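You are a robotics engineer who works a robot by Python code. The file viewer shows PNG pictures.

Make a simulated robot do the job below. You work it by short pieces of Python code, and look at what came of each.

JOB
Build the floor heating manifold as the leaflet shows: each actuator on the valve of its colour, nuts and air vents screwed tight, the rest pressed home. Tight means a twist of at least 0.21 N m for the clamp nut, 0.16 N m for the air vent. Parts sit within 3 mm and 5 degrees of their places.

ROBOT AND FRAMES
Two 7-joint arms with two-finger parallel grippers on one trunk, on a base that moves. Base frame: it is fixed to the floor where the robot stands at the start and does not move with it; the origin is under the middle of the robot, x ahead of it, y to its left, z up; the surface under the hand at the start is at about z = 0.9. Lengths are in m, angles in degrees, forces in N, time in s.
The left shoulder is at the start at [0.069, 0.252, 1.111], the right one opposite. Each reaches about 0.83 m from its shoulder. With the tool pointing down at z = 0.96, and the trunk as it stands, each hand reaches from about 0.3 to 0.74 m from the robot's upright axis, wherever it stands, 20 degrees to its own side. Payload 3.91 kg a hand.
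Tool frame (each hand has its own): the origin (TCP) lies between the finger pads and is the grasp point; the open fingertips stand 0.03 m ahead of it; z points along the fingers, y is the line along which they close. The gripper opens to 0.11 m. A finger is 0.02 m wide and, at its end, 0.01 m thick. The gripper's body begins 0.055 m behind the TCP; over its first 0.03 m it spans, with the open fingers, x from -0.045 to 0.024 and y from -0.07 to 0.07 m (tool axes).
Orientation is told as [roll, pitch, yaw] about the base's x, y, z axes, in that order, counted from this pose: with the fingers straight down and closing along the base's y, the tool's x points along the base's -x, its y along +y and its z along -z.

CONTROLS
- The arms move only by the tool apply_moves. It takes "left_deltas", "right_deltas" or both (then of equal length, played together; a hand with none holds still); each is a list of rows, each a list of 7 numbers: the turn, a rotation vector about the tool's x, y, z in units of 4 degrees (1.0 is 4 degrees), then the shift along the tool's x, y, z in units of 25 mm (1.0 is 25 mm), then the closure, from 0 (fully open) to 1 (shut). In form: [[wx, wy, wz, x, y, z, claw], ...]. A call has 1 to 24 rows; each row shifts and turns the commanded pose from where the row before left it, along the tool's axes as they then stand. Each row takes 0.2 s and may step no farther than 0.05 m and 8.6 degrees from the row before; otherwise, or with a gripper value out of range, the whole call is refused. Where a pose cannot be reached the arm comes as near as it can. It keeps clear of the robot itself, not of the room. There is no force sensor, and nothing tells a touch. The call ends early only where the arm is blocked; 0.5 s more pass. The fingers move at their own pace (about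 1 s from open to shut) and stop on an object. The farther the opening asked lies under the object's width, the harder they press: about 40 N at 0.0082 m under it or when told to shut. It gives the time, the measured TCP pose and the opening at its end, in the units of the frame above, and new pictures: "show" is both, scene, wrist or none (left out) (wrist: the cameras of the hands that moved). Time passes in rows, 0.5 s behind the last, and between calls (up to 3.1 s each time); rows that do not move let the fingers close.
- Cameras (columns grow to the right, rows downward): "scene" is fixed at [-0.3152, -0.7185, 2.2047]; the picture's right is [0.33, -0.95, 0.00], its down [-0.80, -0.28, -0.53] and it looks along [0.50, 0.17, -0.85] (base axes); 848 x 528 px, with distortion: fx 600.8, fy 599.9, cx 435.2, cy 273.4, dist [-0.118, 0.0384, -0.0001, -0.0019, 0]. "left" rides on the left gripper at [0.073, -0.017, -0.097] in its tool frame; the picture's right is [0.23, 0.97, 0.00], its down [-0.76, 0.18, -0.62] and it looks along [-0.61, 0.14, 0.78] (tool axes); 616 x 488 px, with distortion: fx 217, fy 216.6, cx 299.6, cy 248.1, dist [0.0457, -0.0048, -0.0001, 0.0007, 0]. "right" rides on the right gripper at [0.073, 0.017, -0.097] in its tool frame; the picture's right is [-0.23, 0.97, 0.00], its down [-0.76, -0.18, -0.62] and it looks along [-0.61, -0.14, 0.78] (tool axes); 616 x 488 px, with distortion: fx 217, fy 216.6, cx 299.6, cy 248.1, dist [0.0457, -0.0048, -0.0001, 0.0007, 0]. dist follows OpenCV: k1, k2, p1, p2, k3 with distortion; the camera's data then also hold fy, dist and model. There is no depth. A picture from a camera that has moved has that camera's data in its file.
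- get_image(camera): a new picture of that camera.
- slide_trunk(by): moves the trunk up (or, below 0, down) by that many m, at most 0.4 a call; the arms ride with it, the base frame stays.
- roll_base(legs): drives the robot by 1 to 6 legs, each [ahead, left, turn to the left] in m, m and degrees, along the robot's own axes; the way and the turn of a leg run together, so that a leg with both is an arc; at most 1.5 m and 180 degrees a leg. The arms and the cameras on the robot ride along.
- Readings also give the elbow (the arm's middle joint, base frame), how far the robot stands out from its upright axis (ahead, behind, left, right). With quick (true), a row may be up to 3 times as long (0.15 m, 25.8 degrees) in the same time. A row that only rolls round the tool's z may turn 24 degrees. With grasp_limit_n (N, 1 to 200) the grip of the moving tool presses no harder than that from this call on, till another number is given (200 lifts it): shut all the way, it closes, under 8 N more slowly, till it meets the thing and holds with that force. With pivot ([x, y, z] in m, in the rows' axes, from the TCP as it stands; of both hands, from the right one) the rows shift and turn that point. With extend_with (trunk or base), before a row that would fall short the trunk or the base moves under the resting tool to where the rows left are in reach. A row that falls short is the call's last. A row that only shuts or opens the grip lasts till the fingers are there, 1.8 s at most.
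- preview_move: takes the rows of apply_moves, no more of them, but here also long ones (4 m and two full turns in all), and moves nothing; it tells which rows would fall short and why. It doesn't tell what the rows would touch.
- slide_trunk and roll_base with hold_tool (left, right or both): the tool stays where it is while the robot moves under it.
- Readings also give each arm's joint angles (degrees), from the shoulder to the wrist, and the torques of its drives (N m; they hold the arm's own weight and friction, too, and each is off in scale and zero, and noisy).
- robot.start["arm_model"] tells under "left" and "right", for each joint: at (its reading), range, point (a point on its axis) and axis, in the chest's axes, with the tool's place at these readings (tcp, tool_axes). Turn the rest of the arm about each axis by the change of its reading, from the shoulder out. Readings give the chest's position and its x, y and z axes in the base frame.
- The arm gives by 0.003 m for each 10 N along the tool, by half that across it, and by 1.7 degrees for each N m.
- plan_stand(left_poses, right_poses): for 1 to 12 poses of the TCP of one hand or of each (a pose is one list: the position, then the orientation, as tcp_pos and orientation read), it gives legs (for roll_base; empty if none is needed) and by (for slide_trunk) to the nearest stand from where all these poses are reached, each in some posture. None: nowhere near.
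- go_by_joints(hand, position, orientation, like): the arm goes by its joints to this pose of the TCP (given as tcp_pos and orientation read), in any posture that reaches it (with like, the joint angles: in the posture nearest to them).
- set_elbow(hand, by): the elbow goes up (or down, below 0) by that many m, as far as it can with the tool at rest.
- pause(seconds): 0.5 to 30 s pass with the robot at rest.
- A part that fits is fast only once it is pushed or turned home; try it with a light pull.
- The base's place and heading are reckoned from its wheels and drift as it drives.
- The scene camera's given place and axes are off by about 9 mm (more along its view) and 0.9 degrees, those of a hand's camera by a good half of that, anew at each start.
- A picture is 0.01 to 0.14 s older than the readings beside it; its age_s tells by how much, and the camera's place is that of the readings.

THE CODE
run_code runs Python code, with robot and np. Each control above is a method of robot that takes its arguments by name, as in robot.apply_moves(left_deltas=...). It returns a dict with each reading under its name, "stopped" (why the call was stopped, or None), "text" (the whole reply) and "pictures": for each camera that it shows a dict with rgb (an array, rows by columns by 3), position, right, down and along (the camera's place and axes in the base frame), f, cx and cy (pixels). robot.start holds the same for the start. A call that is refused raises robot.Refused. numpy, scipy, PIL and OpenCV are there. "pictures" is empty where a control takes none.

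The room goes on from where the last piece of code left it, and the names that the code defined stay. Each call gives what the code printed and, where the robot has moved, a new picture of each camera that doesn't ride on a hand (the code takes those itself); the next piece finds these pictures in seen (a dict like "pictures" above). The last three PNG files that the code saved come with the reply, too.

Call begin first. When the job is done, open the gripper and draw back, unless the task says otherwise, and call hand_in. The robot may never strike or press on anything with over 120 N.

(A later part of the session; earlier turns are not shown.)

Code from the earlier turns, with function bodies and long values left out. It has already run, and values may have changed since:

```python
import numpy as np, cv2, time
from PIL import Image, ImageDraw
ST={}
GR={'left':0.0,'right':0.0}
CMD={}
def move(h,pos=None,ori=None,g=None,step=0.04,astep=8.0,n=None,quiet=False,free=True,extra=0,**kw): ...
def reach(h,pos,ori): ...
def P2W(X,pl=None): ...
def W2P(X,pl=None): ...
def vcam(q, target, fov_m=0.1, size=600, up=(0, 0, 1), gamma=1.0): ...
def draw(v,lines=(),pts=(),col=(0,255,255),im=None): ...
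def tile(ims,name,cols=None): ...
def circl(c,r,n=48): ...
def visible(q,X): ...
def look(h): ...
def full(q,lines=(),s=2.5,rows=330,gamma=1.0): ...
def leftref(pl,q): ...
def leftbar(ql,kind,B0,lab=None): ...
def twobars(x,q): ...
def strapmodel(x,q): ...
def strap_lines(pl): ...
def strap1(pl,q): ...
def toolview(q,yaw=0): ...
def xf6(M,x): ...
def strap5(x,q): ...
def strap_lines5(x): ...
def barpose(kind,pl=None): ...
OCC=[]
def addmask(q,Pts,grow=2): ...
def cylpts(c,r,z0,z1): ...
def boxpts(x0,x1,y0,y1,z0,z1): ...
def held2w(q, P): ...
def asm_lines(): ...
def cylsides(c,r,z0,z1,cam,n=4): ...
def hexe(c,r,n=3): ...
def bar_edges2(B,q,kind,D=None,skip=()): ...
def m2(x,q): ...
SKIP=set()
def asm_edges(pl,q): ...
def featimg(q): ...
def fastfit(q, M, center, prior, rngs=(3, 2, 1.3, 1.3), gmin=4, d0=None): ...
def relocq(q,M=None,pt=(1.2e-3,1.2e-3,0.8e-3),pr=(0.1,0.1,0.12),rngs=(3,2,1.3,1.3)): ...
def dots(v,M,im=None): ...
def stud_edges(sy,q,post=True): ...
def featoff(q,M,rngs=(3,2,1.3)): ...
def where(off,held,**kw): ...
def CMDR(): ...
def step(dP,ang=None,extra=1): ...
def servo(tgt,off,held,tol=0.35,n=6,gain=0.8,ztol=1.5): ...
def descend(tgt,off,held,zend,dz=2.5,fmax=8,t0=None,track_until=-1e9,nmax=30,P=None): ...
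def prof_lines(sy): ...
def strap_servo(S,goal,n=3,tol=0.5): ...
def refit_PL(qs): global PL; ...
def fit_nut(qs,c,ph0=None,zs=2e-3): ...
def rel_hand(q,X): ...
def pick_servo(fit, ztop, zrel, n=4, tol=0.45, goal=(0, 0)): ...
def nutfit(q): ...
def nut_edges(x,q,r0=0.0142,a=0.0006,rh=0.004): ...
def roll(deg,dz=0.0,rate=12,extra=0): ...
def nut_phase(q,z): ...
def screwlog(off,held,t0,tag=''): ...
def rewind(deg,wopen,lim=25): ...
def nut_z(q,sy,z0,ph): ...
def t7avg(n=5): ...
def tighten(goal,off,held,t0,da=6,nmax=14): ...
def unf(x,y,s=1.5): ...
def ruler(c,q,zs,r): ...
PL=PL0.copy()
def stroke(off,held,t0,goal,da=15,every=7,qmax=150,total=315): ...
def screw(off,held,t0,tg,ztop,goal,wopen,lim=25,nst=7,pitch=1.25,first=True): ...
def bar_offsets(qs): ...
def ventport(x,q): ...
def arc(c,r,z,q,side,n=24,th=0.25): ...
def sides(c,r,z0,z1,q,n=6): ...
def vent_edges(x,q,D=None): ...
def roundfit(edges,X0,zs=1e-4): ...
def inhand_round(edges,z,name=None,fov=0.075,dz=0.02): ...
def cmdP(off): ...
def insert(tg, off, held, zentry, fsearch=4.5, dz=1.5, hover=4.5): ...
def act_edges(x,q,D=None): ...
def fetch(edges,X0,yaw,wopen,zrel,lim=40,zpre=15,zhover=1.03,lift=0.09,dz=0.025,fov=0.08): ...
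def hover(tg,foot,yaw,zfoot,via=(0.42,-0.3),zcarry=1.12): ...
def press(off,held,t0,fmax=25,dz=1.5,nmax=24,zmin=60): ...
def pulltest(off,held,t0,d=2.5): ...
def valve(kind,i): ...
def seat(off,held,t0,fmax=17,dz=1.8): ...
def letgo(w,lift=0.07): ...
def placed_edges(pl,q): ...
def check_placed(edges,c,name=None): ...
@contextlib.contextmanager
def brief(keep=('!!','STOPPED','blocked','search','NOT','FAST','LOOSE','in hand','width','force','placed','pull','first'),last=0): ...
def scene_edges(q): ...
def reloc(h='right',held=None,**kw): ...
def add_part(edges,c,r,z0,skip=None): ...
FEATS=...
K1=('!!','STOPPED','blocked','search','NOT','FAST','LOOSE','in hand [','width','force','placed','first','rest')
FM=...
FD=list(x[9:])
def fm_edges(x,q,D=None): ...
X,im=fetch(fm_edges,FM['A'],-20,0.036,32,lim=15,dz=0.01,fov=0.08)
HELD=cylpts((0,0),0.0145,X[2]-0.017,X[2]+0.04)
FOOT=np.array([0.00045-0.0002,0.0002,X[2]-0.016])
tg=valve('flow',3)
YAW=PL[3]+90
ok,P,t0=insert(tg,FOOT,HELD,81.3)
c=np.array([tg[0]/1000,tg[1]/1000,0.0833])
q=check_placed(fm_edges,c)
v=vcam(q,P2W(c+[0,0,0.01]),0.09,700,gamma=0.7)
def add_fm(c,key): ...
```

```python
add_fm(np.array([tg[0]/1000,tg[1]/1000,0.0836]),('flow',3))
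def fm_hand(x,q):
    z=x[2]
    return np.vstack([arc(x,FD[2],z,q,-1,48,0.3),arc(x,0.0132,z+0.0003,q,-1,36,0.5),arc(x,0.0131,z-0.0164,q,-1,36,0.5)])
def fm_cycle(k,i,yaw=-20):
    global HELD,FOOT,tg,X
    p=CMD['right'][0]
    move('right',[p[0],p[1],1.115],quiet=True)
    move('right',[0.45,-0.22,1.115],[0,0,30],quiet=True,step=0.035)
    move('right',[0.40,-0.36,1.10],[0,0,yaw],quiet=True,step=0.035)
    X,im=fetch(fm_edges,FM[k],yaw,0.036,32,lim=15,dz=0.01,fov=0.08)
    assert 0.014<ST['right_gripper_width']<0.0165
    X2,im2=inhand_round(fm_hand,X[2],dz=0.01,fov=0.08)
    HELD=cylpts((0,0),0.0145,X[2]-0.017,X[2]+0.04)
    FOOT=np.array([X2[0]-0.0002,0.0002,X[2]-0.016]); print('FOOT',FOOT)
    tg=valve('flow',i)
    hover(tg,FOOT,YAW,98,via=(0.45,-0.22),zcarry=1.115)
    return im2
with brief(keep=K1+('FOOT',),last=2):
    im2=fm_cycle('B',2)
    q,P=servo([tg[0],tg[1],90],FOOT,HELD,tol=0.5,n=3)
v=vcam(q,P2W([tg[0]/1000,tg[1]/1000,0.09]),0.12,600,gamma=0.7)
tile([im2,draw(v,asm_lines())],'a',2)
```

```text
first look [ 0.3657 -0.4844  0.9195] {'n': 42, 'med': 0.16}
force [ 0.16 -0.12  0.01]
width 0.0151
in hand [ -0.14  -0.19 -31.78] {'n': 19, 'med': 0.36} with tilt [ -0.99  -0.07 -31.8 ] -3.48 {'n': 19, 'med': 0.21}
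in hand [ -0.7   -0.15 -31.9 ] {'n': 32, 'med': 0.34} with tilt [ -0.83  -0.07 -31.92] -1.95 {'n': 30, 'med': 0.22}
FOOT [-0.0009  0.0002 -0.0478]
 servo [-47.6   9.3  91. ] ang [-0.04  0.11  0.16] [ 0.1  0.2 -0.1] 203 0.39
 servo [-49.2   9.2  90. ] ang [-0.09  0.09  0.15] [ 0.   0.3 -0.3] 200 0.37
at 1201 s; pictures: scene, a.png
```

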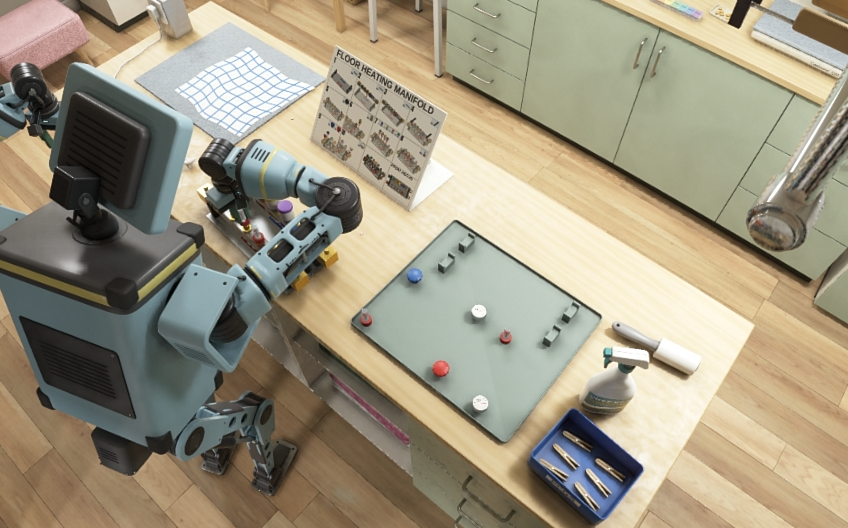

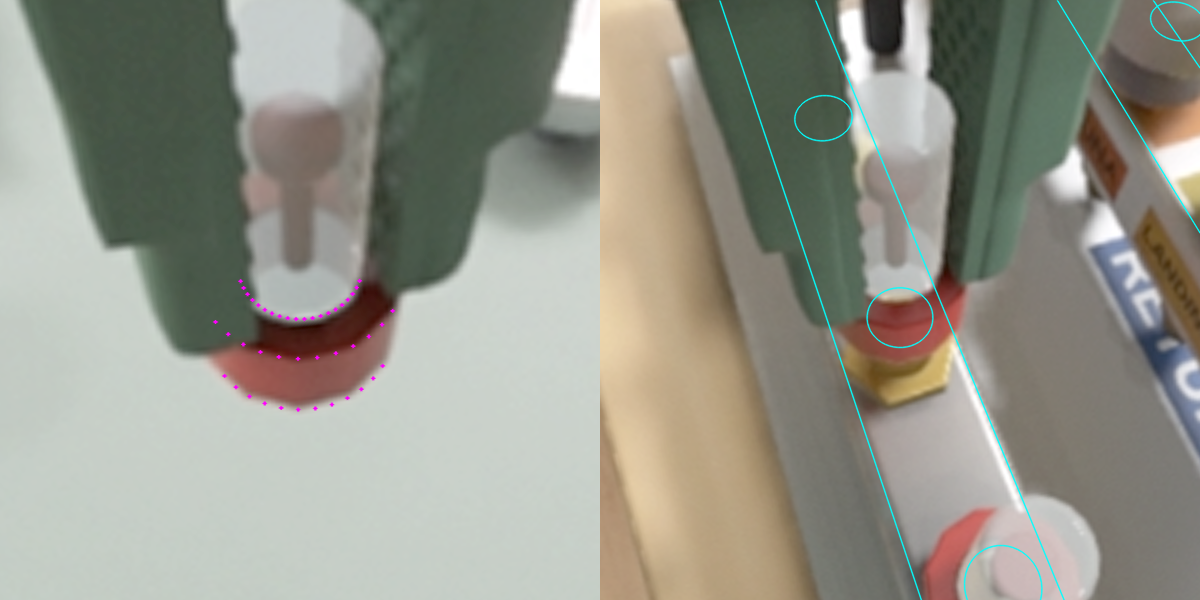

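```python
def fm_finish(i):
    ok,P,t0=insert(tg,FOOT,HELD,81.3); fast=False
    if ok: fast,P=seat(FOOT,HELD,t0,fmax=14)
    q=reloc(held=HELD)
    im=vcam(q,P2W([tg[0]/1000,tg[1]/1000,0.08]),0.08,600,gamma=0.7)['rgb']
    if not(fast and P[2]<67.8): print('NOT DONE'); return [im]
    letgo(0.036,lift=0.07)
    c=np.array([tg[0]/1000,tg[1]/1000,0.0836])
    q=check_placed(fm_edges,c); add_fm(c,('flow',i))
    return [im,dots(vcam(q,P2W(c+[0,0,0.01]),0.09,600,gamma=0.7),fm_edges(P2W(c),q))]
tile(fm_finish(2),'a',2)
```

```text
servo [-48.5   8.6  90. ] ang [-0.07  0.06  0.16] [-0.   0.3 -0.4] 199 0.35
 servo [-47.8  10.5  85.6] ang [-0.1   0.08  0.15] [0.2 0.8 0.1] 199 0.41
 servo [-47.9  10.4  85.6] ang [-0.1   0.09  0.14] [0.3 0.9 0.1] 199 0.4
 servo [-49.2   9.2  85.7] ang [-0.07  0.08  0.17] [-0.5  0.4 -0.2] 197 0.36
 servo [-47.7   9.2  84.5] ang [-0.08  0.12  0.17] [ 0.6  0.5 -1.1] 194 0.37
 down [-48.8   9.6  83.9] cmdz 85.7 F [-0.3 -0.7  0.4] ang [-0.08  0.11  0.17] 195 0.36
 down [-48.9   9.5  82.7] cmdz 84.2 F [-0.2 -1.3  1.4] ang [-0.06  0.1   0.21] 195 0.36
 down [-48.8   9.6  81.4] cmdz 82.7 F [ 0.3 -1.9  1.5] ang [-0.1   0.09  0.16] 195 0.38
 down [-48.1   9.2  79.5] cmdz 81.2 F [ 0.2 -1.5  0.8] ang [-0.11  0.21  0.17] 194 0.37
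 down [-48.5   8.9  77.6] cmdz 79.7 F [ 0.5 -0.8 -0.1] ang [-0.14  0.24  0.18] 190 0.37
 press [-48.6   8.7  76.2] cmdz 77.9 F [-0.2 -1.   1.5] ang [-0.13  0.19  0.18] 191 0.37
 press [-48.4   8.9  74.7] cmdz 76.1 F [2.2 2.1 0. ] ang [-0.23  0.31  0.21] 188 0.39
 press [-48.3   8.8  73.1] cmdz 74.3 F [ 1.9  2.4 -0.3] ang [-0.28  0.32  0.23] 140 0.41
 press [-48.3   8.8  71.3] cmdz 72.5 F [ 2.6  2.6 -0.4] ang [-0.16  0.35  0.24] 136 0.43
 press [-48.3   8.9  69. ] cmdz 70.7 F [ 1.2  2.4 -0.6] ang [-0.25  0.32  0.24] 139 0.41
 press [-48.8   8.5  67.1] cmdz 68.9 F [ 4.6  1.2 -1. ] ang [-0.13  0.22  0.28] 137 0.43
 press [-48.8   8.5  67.1] cmdz 67.1 F [ 5.8  3.4 -6.7] ang [-0.14  0.22  0.29] 137 0.45
 press [-48.7   8.6  67. ] cmdz 65.3 F [ 1.9  1.9 -8.3] ang [-0.17  0.13  0.22] 139 0.47
 press [-48.7   8.8  66.8] cmdz 63.5 F [  1.9   2.1 -11.3] ang [0.02 0.12 0.22] 138 0.45
 press [-48.6   9.   66.5] cmdz 61.7 F [  1.8   4.4 -12.9] ang [0.04 0.11 0.21] 138 0.46
 press [-48.6   9.2  65.8] cmdz 59.9 F [  0.9   2.9 -14.6] ang [0.12 0.02 0.16] 138 0.48
rest q7 26.4 P [-48.7   9.2  65.9] cmdz 64.1 F [ 2.2 -0.6 -4.1] t7 0.05 ang [0.13 0.14 0.17] w 0.0151 [-0.2  0.   0.3] 138
pull q7 26.4 P [-48.7   9.2  65.9] cmdz 65.7 F [ 2.3 -0.4 -2.6] t7 0.01 ang [0.14 0.15 0.19] w 0.0151 [-0.3 -0.  -0.2] 138
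pull q7 26.4 P [-48.6   9.2  65.9] cmdz 66.5 F [ 2.  -2.6 -1.5] t7 0.04 ang [0.14 0.15 0.2 ] w 0.0151 [-0.2 -0.  -0.5] 140
pull q7 26.3 P [-48.6   9.1  65.9] cmdz 67.3 F [ 3.6 -0.3  1. ] t7 0.01 ang [0.09 0.17 0.24] w 0.0151 [-0.7  0.1 -0.5] 136
pull q7 26.3 P [-48.6   9.1  65.9] cmdz 68.1 F [ 3.6 -1.   3.7] t7 0.02 ang [0.03 0.23 0.25] w 0.0151 [-0.7  0.1 -0.8] 136
press q7 26.1 P [-48.3   9.3  65.6] cmdz 60.9 F [  3.3   2.1 -12.6] t7 0.07 ang [-0.    0.12  0.15] w 0.0151 [-0.5  0.3  1.4] 137
FAST [-48.7   9.2  65.9]
placed at [-48.3   9.5  83.3] {'n': 42, 'med': 0.3}
at 1220 s; pictures: scene, a.png
```

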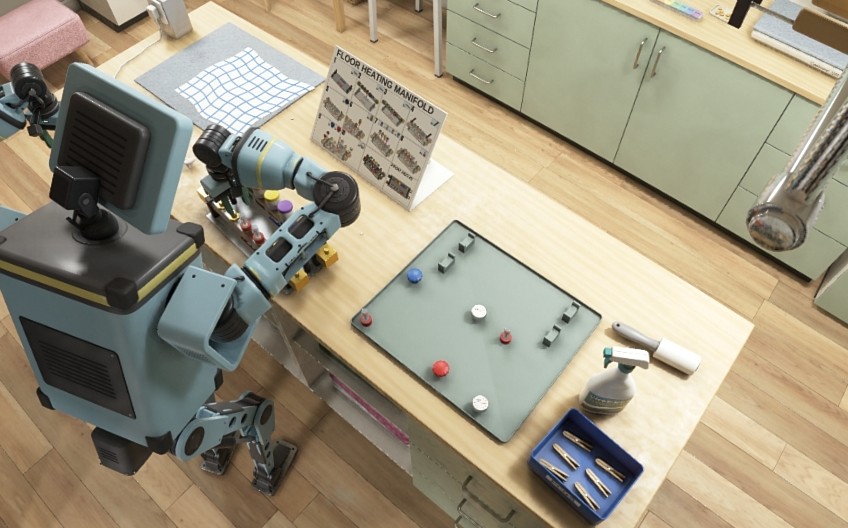

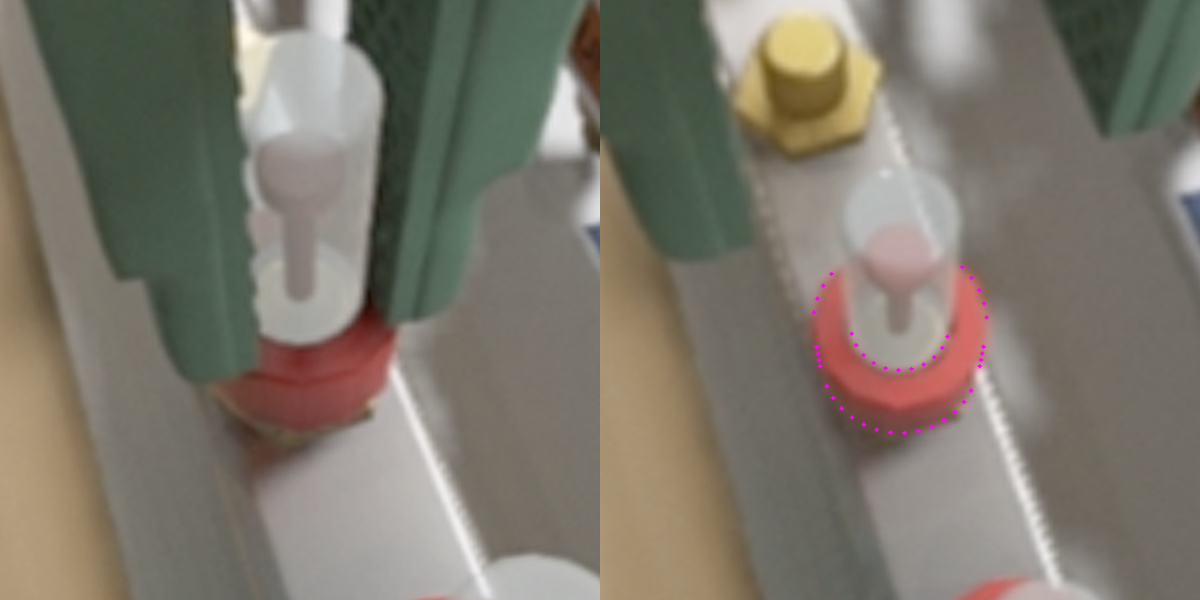

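```python
with brief(keep=K1+('FOOT',),last=2):
    im2=fm_cycle('C',1)
    q,P=servo([tg[0],tg[1],90],FOOT,HELD,tol=0.5,n=2)
v=vcam(q,P2W([tg[0]/1000,tg[1]/1000,0.09]),0.12,600,gamma=0.7)
tile([im2,draw(v,asm_lines())],'a',2)
```

```text
first look [ 0.3622 -0.6811  0.9195] {'n': 41, 'med': 0.3}
force [-0.36 -0.05 -0.04]
width 0.0153
in hand [  0.15  -0.27 -32.17] {'n': 19, 'med': 0.38} with tilt [ -0.64  -0.12 -32.18] -3.33 {'n': 19, 'med': 0.17}
in hand [ -0.33  -0.19 -32.27] {'n': 32, 'med': 0.35} with tilt [ -0.5  -0.1 -32.3] -1.89 {'n': 31, 'med': 0.2}
FOOT [-0.0005  0.0002 -0.0482]
 servo [-49.4  65.   95.4] ang [-0.09 -0.06 -0.13] [-0.9 -0.5 -1.1] 191 0.29
 servo [-48.   66.4  91. ] ang [-0.08  0.   -0.16] [-0.7  0.2 -0.8] 187 0.3
at 1245 s; pictures: scene, a.png
```

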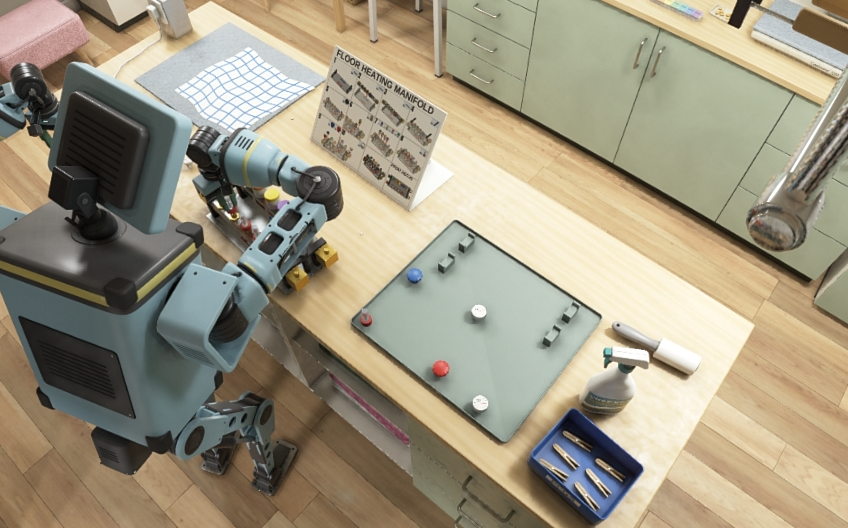

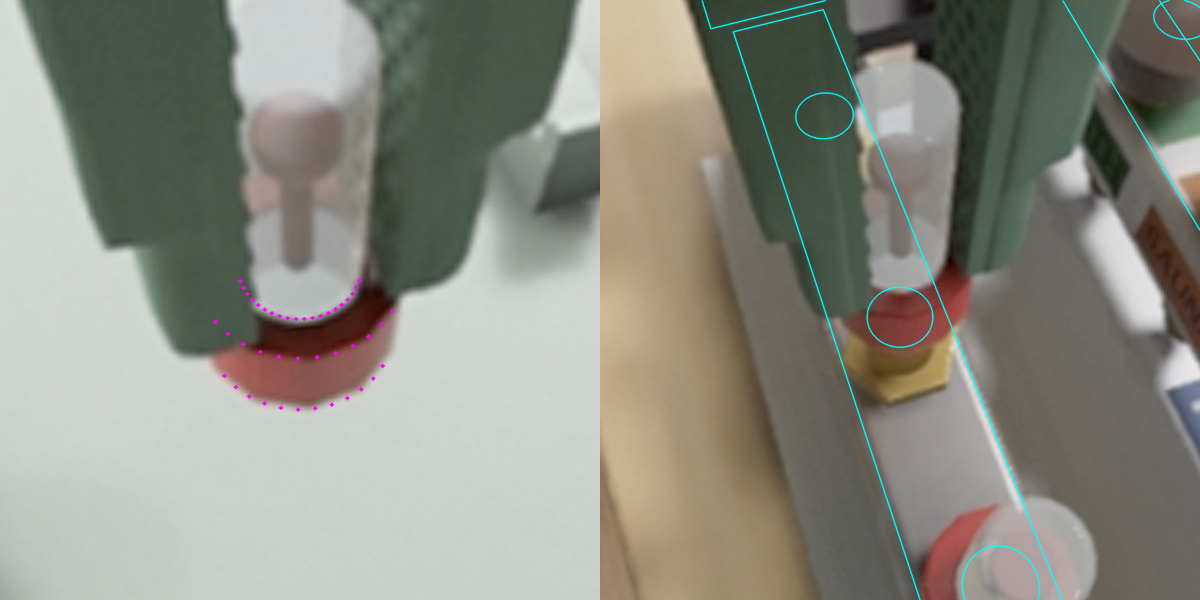

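```python
FOOT[0]+=0.0002
with brief(keep=K1+('press','pull'),last=2):
    ims=fm_finish(1)
tile(ims,'a',2)
for yaw in (-20,0,20):
    print(yaw,[reach('right',[*FM['D'][:2],z],[0,0,yaw])[0] for z in (1.07,0.95)])
```

```text
press [-48.3  65.4  75.8] cmdz 77.3 F [-0.2 -1.4 -0.2] ang [-0.21  0.04 -0.11] 177 0.37
 press [-48.2  65.4  75.1] cmdz 75.5 F [ 0.8  2.2 -0.8] ang [-0.23  0.11 -0.09] 176 0.35
 press [-48.3  65.1  73.2] cmdz 73.7 F [ 0.9 -1.1 -1.5] ang [-0.12  0.13 -0.08] 174 0.34
 press [-47.9  65.3  70.9] cmdz 71.9 F [ 1.5  1.4 -1. ] ang [-0.21  0.13 -0.1 ] 125 0.44
 press [-47.9  65.4  70. ] cmdz 70.1 F [ 0.4 -0.6 -1.4] ang [-0.12 -0.05 -0.15] 125 0.47
 press [-48.   65.4  67.4] cmdz 68.3 F [-0. -1. -1.] ang [-0.13 -0.04 -0.14] 124 0.46
 press [-48.6  65.1  66.8] cmdz 66.5 F [-0.1  1.4 -2.8] ang [ 0.02 -0.03 -0.1 ] 125 0.42
 press [-48.2  65.2  66.4] cmdz 64.7 F [-0.4  0.9 -4.6] ang [-0.03 -0.11 -0.14] 126 0.45
 press [-48.1  65.2  66.4] cmdz 62.9 F [-0.8  1.4 -8.8] ang [-0.02 -0.15 -0.14] 126 0.43
 press [-48.2  65.3  66.3] cmdz 61.1 F [ -0.9  -0.1 -13. ] ang [ 0.1  -0.16 -0.14] 126 0.48
 press [-48.1  65.4  65.4] cmdz 59.3 F [ -0.2   0.8 -14.7] ang [ 0.06 -0.14 -0.14] 123 0.44
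rest q7 25.1 P [-48.2  65.4  65.3] cmdz 63.7 F [ 0.1  0.4 -6.9] t7 0.05 ang [ 0.02 -0.08 -0.13] w 0.0153 [-0.   0.9  0.7] 123
pull q7 25.1 P [-48.2  65.5  65.4] cmdz 65.3 F [-0.  -0.1 -2.9] t7 0.03 ang [ 0.02 -0.07 -0.13] w 0.0153 [0.  0.9 0.2] 125
pull q7 25.0 P [-48.2  65.5  65.5] cmdz 66.1 F [ 1.4 -2.2  0.2] t7 0.0 ang [ 0.06  0.01 -0.13] w 0.0153 [-0.   0.9  0. ] 125
pull q7 25.0 P [-48.2  65.4  65.4] cmdz 66.9 F [ 3.  -3.4  2.3] t7 -0.06 ang [ 0.13 -0.   -0.1 ] w 0.0153 [ 0.2  0.5 -0.5] 125
pull q7 25.0 P [-48.2  65.4  65.4] cmdz 67.7 F [ 0.7 -3.4  2.3] t7 0.0 ang [ 0.08  0.   -0.09] w 0.0153 [ 0.2  0.5 -0.7] 125
pull q7 24.9 P [-48.7  65.3  65.8] cmdz 68.5 F [3.2 0.3 4.2] t7 -0.05 ang [ 0.11  0.09 -0.06] w 0.0153 [-0.3  0.4 -0.6] 122
press q7 24.9 P [-48.2  65.4  65.3] cmdz 60.3 F [  0.3  -0.6 -13.6] t7 0.02 ang [ 0.15 -0.09 -0.07] w 0.0153 [0.2 0.4 1.7] 125
FAST [-48.2  65.4  65.3]
placed at [-48.2  65.4  83.8] {'n': 42, 'med': 0.45}
-20 [True, True]
0 [True, True]
20 [True, True]
at 1264 s; pictures: scene, a.png
```

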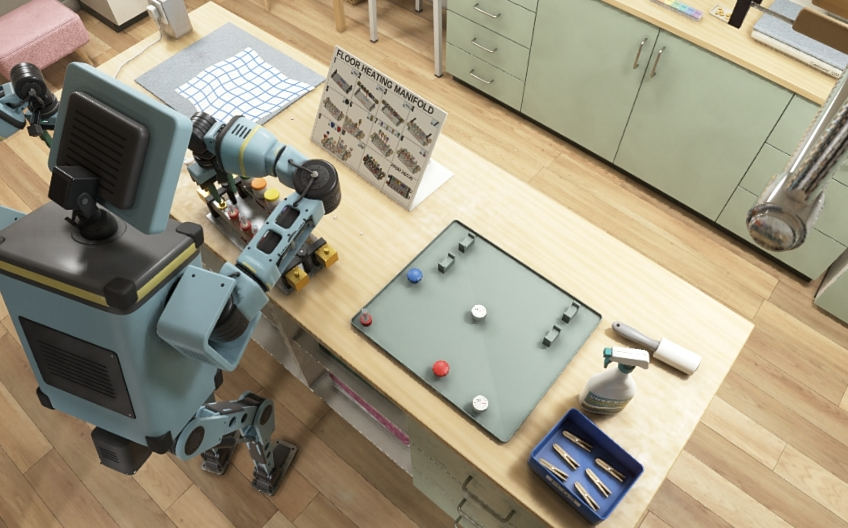

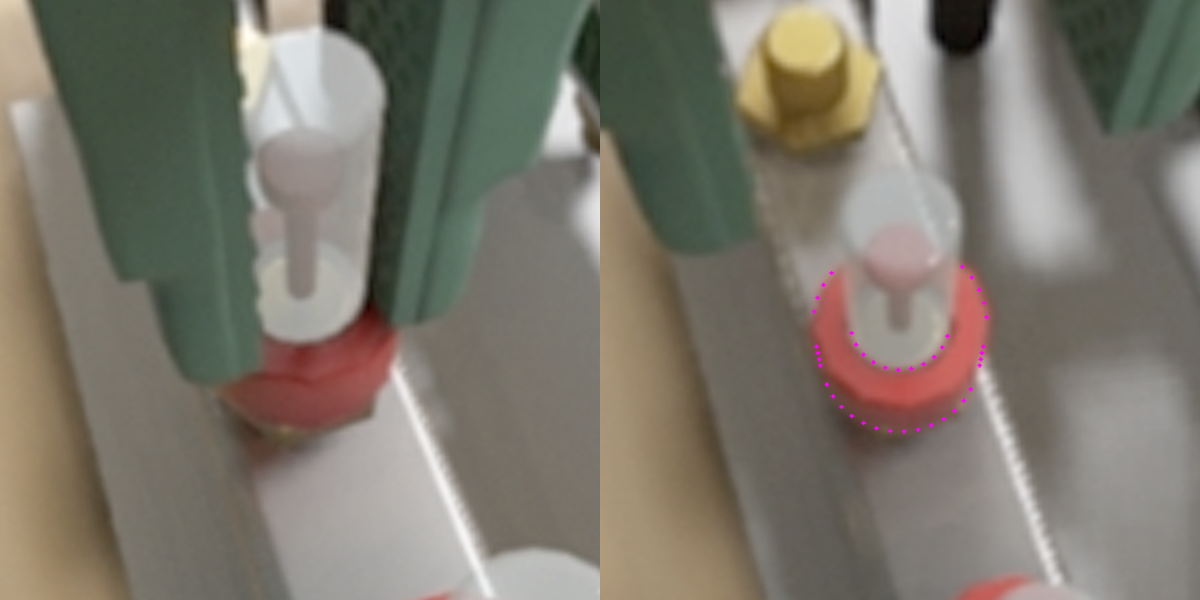

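```python
with brief(keep=K1+('FOOT',),last=2):
    im2=fm_cycle('D',0)
    q,P=servo([tg[0],tg[1],90],FOOT,HELD,tol=0.5,n=2)
v=vcam(q,P2W([tg[0]/1000,tg[1]/1000,0.09]),0.12,600,gamma=0.7)
tile([im2,draw(v,asm_lines())],'a',2)
```

```text
first look [ 0.2981 -0.343   0.9195] {'n': 42, 'med': 0.14}
force [-0.3   0.04  1.24]
width 0.0154
in hand [ -0.41  -0.28 -32.5 ] {'n': 21, 'med': 0.31} with tilt [ -1.27  -0.15 -32.52] -3.47 {'n': 21, 'med': 0.18}
in hand [ -0.97  -0.22 -32.61] {'n': 32, 'med': 0.36} with tilt [ -1.12  -0.12 -32.64] -2.0 {'n': 32, 'med': 0.21}
FOOT [-0.0012  0.0002 -0.0485]
 servo [-47.8 119.9  97.5] ang [-0.14 -0.34 -0.04] [ 0.1 -0.2 -0.4] 194 0.32
 servo [-48.5 122.1  90. ] ang [-0.28  0.25 -0.07] [-0.2  0.1 -0.4] 179 0.31
at 1289 s; pictures: scene, a.png
```

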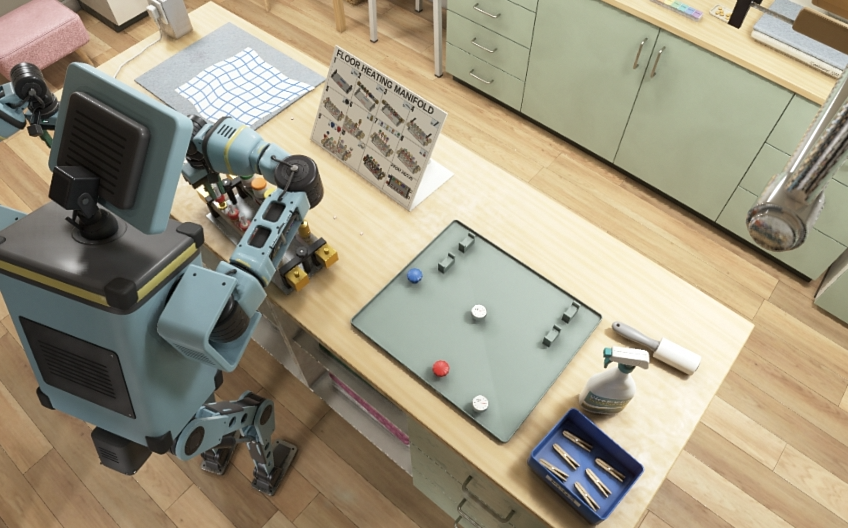

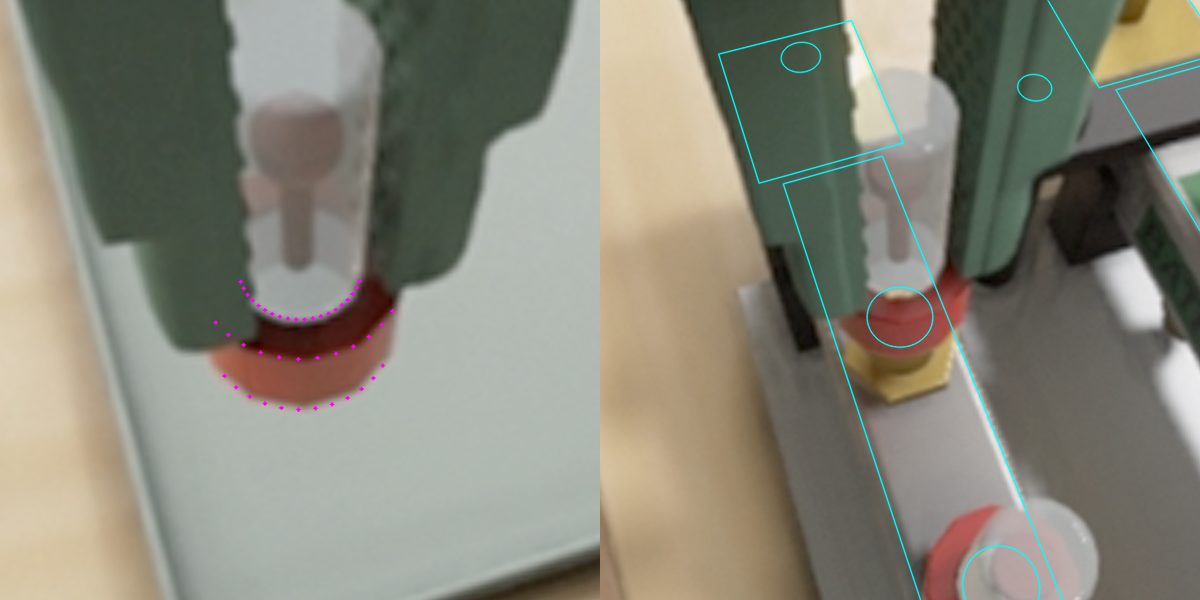

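```python
FOOT[0]+=0.0002
with brief(keep=K1+('press','pull'),last=2):
    ims=fm_finish(0)
tile(ims,'a',2)
q=reloc(); Image.fromarray(full(q,asm_lines(),2.5)).save('b.png')
```

```text
press [-48.4 121.6  75. ] cmdz 76.5 F [-1.  -1.2 -0.6] ang [-0.03  0.1  -0.22] 174 0.37
 press [-48.  121.1  73.7] cmdz 74.7 F [ 0.4 -2.6 -0.5] ang [ 0.02  0.14 -0.19] 171 0.36
 press [-47.9 121.   71.5] cmdz 72.9 F [-0.4 -0.4 -0.7] ang [ 0.06  0.13 -0.21] 123 0.36
 press [-48.4 121.6  69.8] cmdz 71.1 F [-0.6 -1.2 -0.2] ang [-0.06  0.06  0.12] 123 0.32
 press [-48.3 121.7  67.6] cmdz 69.3 F [-0.6 -0.6  0.3] ang [-0.02  0.07  0.1 ] 121 0.35
 press [-48.2 121.6  66.1] cmdz 67.5 F [-0.7 -1.2 -0.2] ang [-0.07  0.02  0.07] 122 0.34
 press [-48.3 121.2  66.4] cmdz 65.7 F [-1.  -1.5 -3.9] ang [-0.09 -0.02  0.07] 124 0.33
 press [-48.2 121.3  66.3] cmdz 63.9 F [-1.2 -0.6 -9.2] ang [-0.03 -0.13 -0.02] 121 0.39
 press [-48.1 121.3  66.1] cmdz 62.1 F [ -0.6   0.7 -11. ] ang [-0.09 -0.18  0.03] 124 0.36
 press [-48.1 121.5  65.8] cmdz 60.3 F [  0.3   1.8 -13.8] ang [ 0.02 -0.17  0.05] 124 0.33
 press [-48.2 121.8  64.7] cmdz 58.5 F [  0.5   4.2 -15.7] ang [ 0.09 -0.1   0.03] 122 0.36
rest q7 21.7 P [-48.2 121.8  64.7] cmdz 63.0 F [ 0.8  2.3 -6.2] t7 0.03 ang [ 0.   -0.    0.06] w 0.0153 [-0.1  0.5  0.2] 123
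pull q7 21.7 P [-48.2 121.8  64.8] cmdz 64.6 F [ 0.7  0.9 -0.5] t7 0.03 ang [-0.01  0.02  0.07] w 0.0153 [-0.1  0.5 -0.3] 122
pull q7 21.7 P [-48.3 121.8  64.9] cmdz 65.4 F [0.3 0.4 0.3] t7 0.0 ang [0.02 0.08 0.07] w 0.0153 [-0.   0.6 -0.3] 119
pull q7 21.8 P [-48.3 121.8  64.9] cmdz 66.2 F [-0.8 -1.2  1.4] t7 -0.01 ang [0.02 0.06 0.05] w 0.0153 [-0.   0.7 -0.6] 122
pull q7 21.9 P [-48.3 121.8  65. ] cmdz 67.0 F [-0.4 -0.6  2.8] t7 0.03 ang [0.02 0.07 0.05] w 0.0153 [-0.1  0.7 -0.8] 121
press q7 21.7 P [-48.2 121.8  64.7] cmdz 59.7 F [ -1.4  -1.3 -12.6] t7 0.05 ang [ 0.13 -0.07  0.02] w 0.0153 [-0.2 -0.1  1.4] 121
FAST [-48.2 121.8  64.7]
placed at [-48.3 121.8  83.1] {'n': 41, 'med': 0.37}
at 1310 s; pictures: scene, a.png, b.png
```

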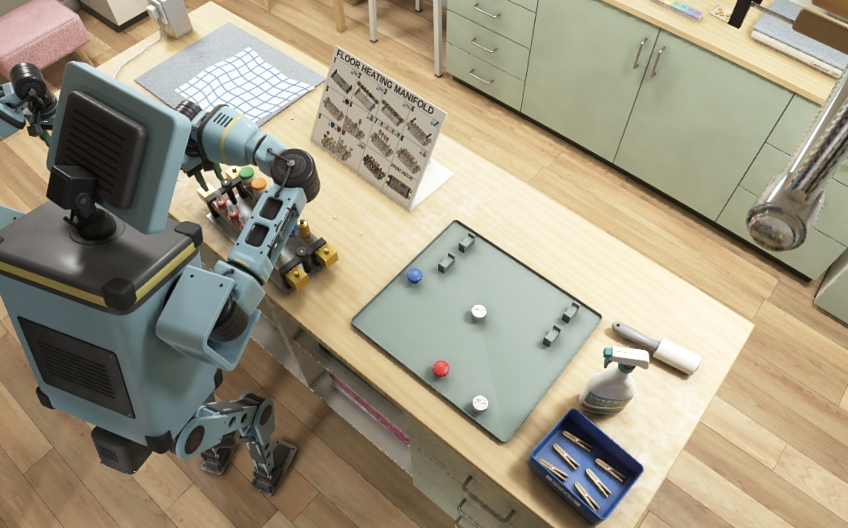

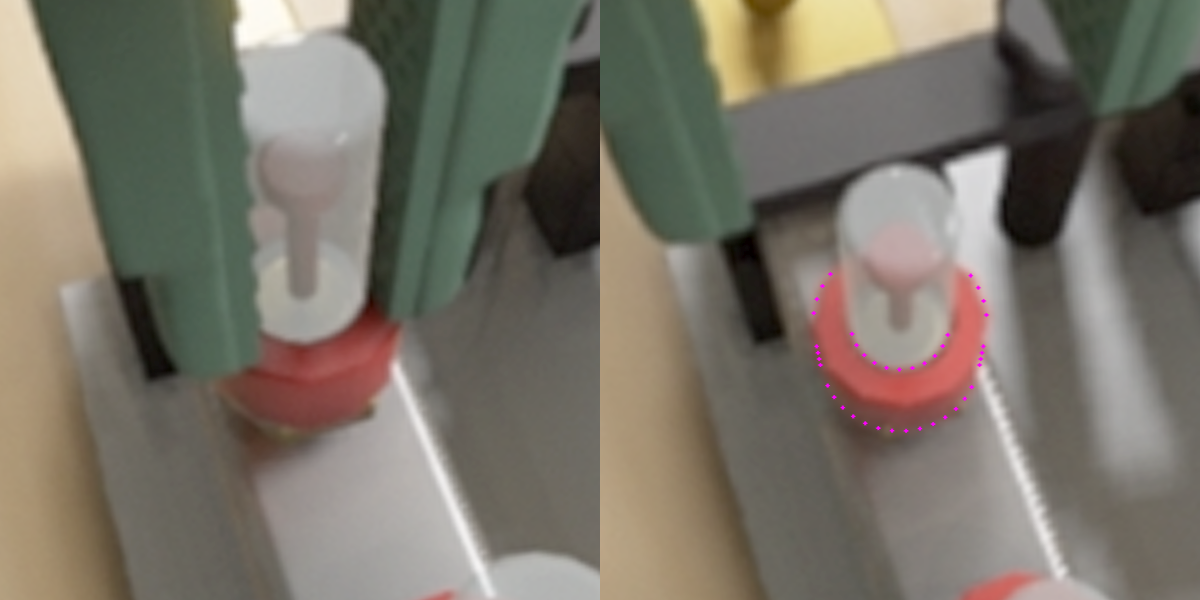

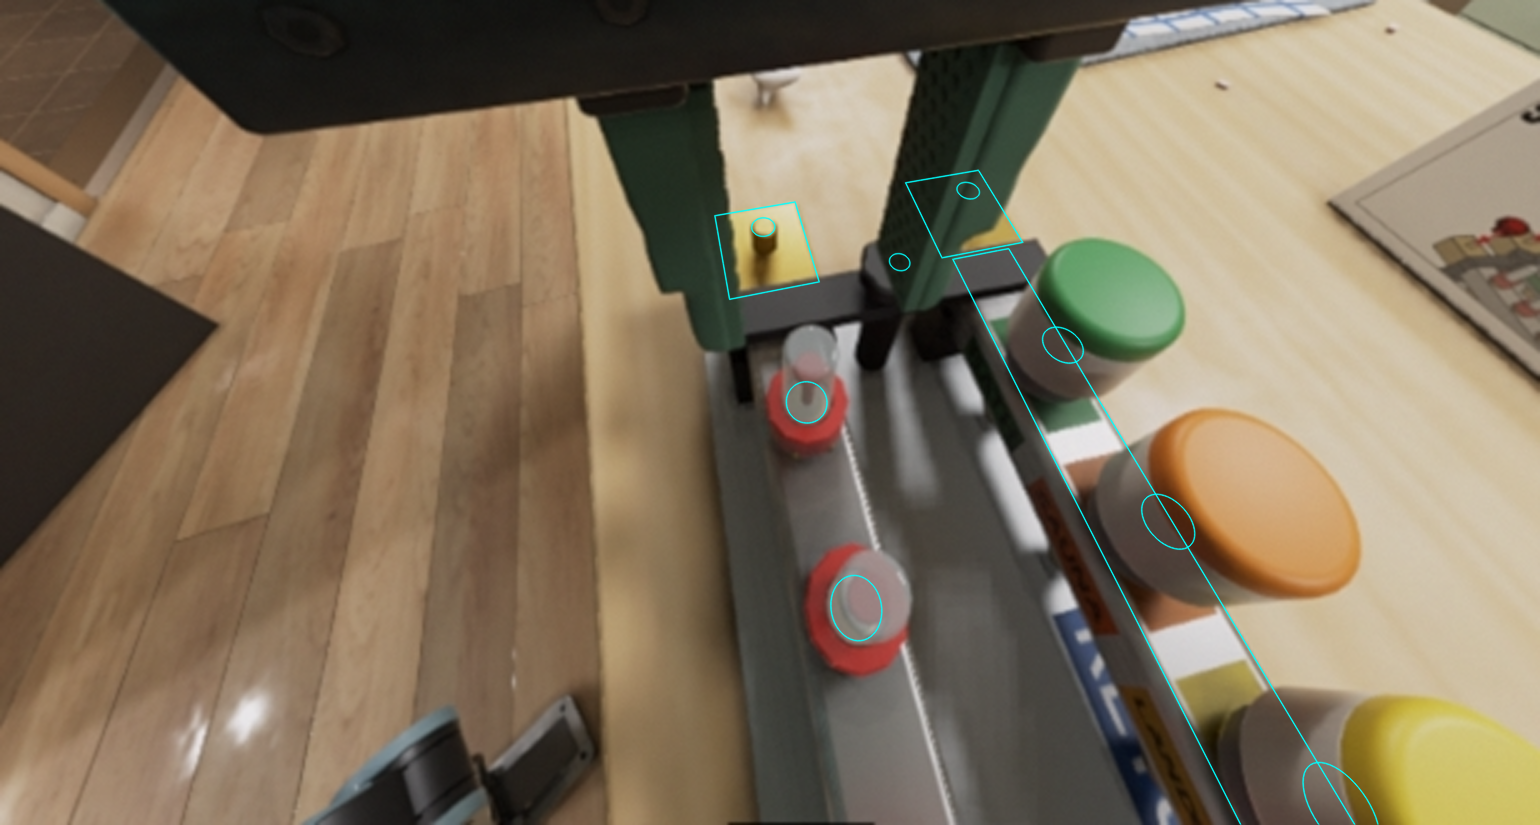

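```python
def pin(kind,s): return W2P(P2W([0,s*0.2,0],barpose(kind)))[:2]*1000
GR['right']=1-0.09/0.11
PQ=[]
for (x,y,z) in ((-48,205,165),(-48,200,135),(0,230,150),(48,200,135),(48,215,165)):
    T=P2W(np.array([x,y,z])/1000); ok,tx=reach('right',T,[0,0,YAW])
    if not ok: print('no',x,y,z,tx[:200]); continue
    move('right',T,[0,0,YAW],step=0.02,extra=2,quiet=True); q=reloc(); PQ.append(q); print(q['shift'],q['info'],np.round(ST['right_joint angles']))
ims=[]
for kind in('flow','ret'):
    c=np.r_[pin(kind,1)/1000,0.079]
    for q in PQ:
        v=vcam(q,P2W(c-[0,0,0.005]),0.05,380,gamma=0.8); ims.append(draw(v,[P2W(circl(c,0.0055)),P2W(circl(c-[0,0,0.014],0.0055))]))
tile(ims,'a',len(PQ)); print(pin('flow',1),pin('ret',1))
```

```text
[-0.9  1.7 -0.5] {'n': 135, 'med': 0.41, 'sd': array([0.22, 0.18, 0.26])} [118.  -6. -88.  72.  97. -94.  13.]
[-0.   0.8 -0.1] {'n': 79, 'med': 0.5, 'sd': array([0.17, 0.15, 0.4 ])} [115.  -5. -89.  74.  94. -91.  14.]
[ 0.6  0.5 -0.4] {'n': 59, 'med': 0.22, 'sd': array([0.21, 0.19, 0.35])} [116. -10. -90.  55.  95. -92.   1.]
[0.2 1.1 0.3] {'n': 54, 'med': 0.43, 'sd': array([0.15, 0.21, 0.3 ])} [114.  -5. -90.  56.  93. -92.  -4.]
[0.6 0.7 0.8] {'n': 53, 'med': 0.43, 'sd': array([0.24, 0.24, 0.44])} [117.  -9. -88.  48.  94. -95.  -7.]
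[-48.5029 199.541 ] [ 47.1292 199.9111]
at 1316 s; pictures: scene, a.png
```

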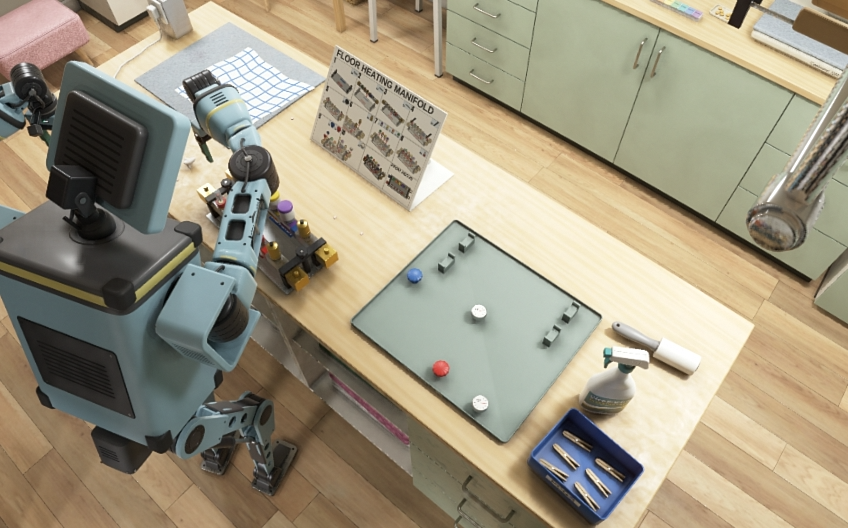

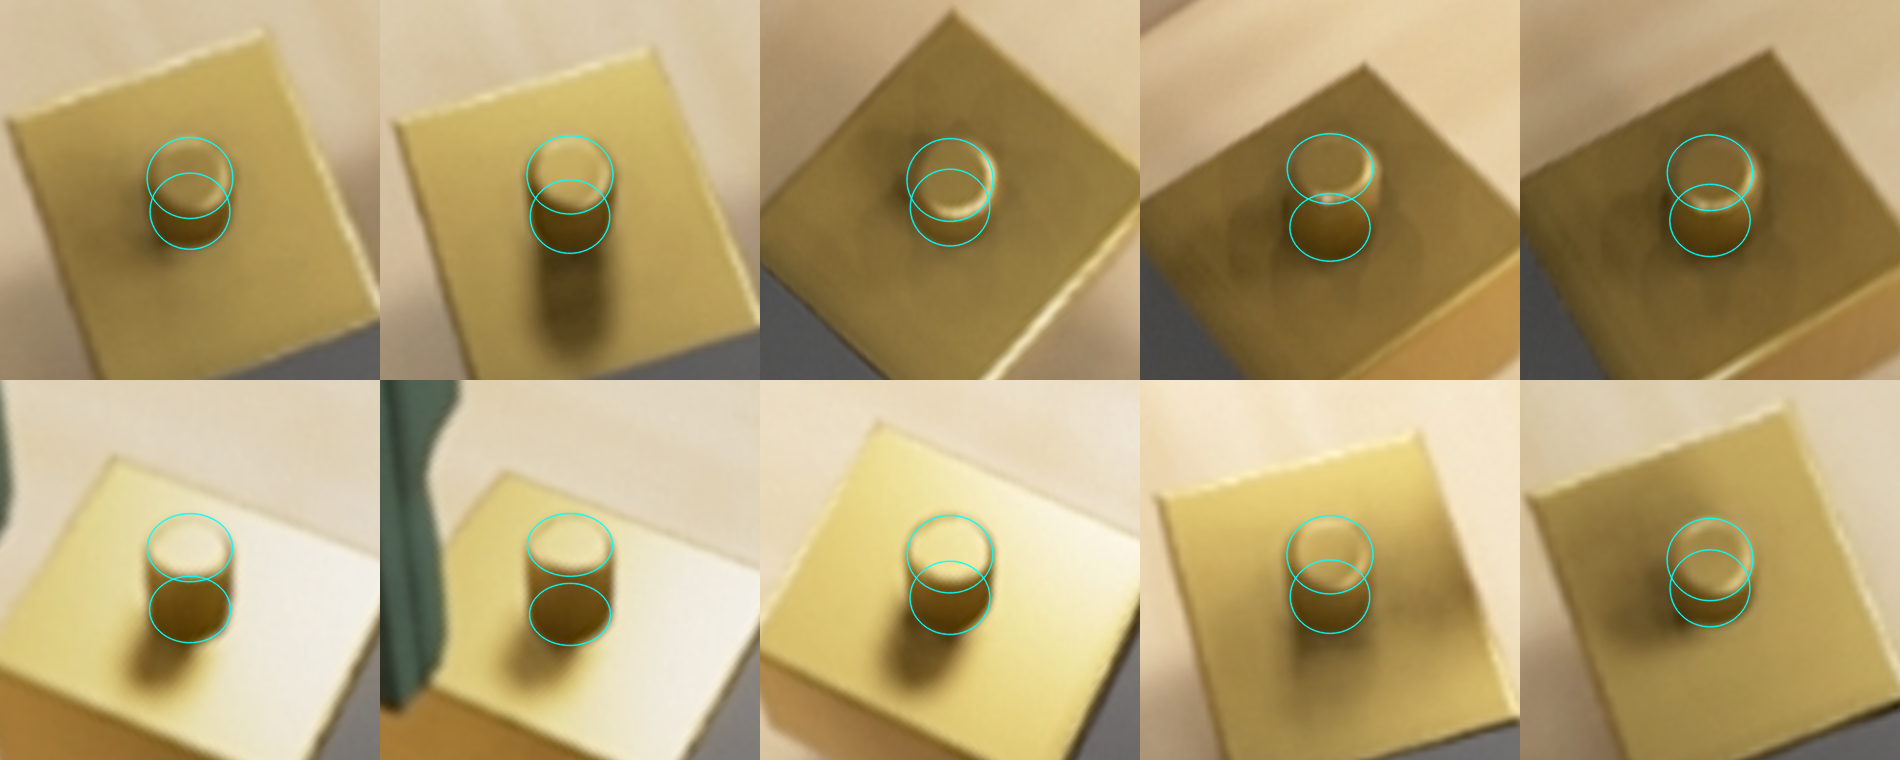

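```python
print({k:v for k,v in ST.items() if 'elbow' in k})
p=CMD['right'][0]; move('right',[p[0],p[1],1.115],quiet=True)
move('right',[0.45,-0.22,1.115],[0,0,30],quiet=True,step=0.035)
GR['right']=0
WQ=[]
for pos,yaw in (((0.45,-0.416,1.02),-20),((0.38,-0.39,0.99),-20),((0.42,-0.48,0.99),30),((0.403,-0.60,1.02),30),((0.36,-0.54,0.99),-40),((0.229,-0.559,1.02),-40),((0.22,-0.62,1.0),-80),((0.176,-0.674,1.02),-80)):
    ok,tx=reach('right',pos,[0,0,yaw])
    if not ok: print('no',pos,tx[:200]); continue
    move('right',pos,[0,0,yaw],step=0.03,extra=2,quiet=True); WQ.append(look('right')); print(np.round(ST['right_joint angles']))
OB={'blue':np.array([0.452,-0.416,0.925]),'red':np.array([0.229,-0.559,0.925]),'th1':np.array([0.403,-0.600,0.925]),'th2':np.array([0.176,-0.674,0.925])}
ims=[]
for k,c in OB.items():
    vs=[q for q in WQ if visible(q,c[None])[0]]; vs.sort(key=lambda q:np.linalg.norm(q['position']-c)); print(k,len(vs))
    for j in range(4):
        ims.append(vcam(vs[min(j,len(vs)-1)],c-[0,0,0.005],0.07,400,gamma=0.7)['rgb'])
tile(ims,'a',4)
```

```text
{'left_elbow': [0.1851, 0.6828, 1.2181], 'right_elbow': [0.4101, -0.0577, 1.2271]}
[113.  85. -88. 101.  91. -94.  35.]
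[108.  96. -89. 117.  89. -88.  41.]
[105.  91. -86.  96.  90. -88. -26.]
[105.  89. -81.  70.  88. -94. -49.]
[100. 101. -82.  94.  92. -87.  33.]
[106. 121. -84. 104.  93. -91.  23.]
[105. 117. -87.  90.  93. -87.  52.]
[105. 117. -85.  76.  93. -91.  39.]
blue 5
red 3
th1 5
th2 2
at 1334 s; pictures: scene, a.png
```

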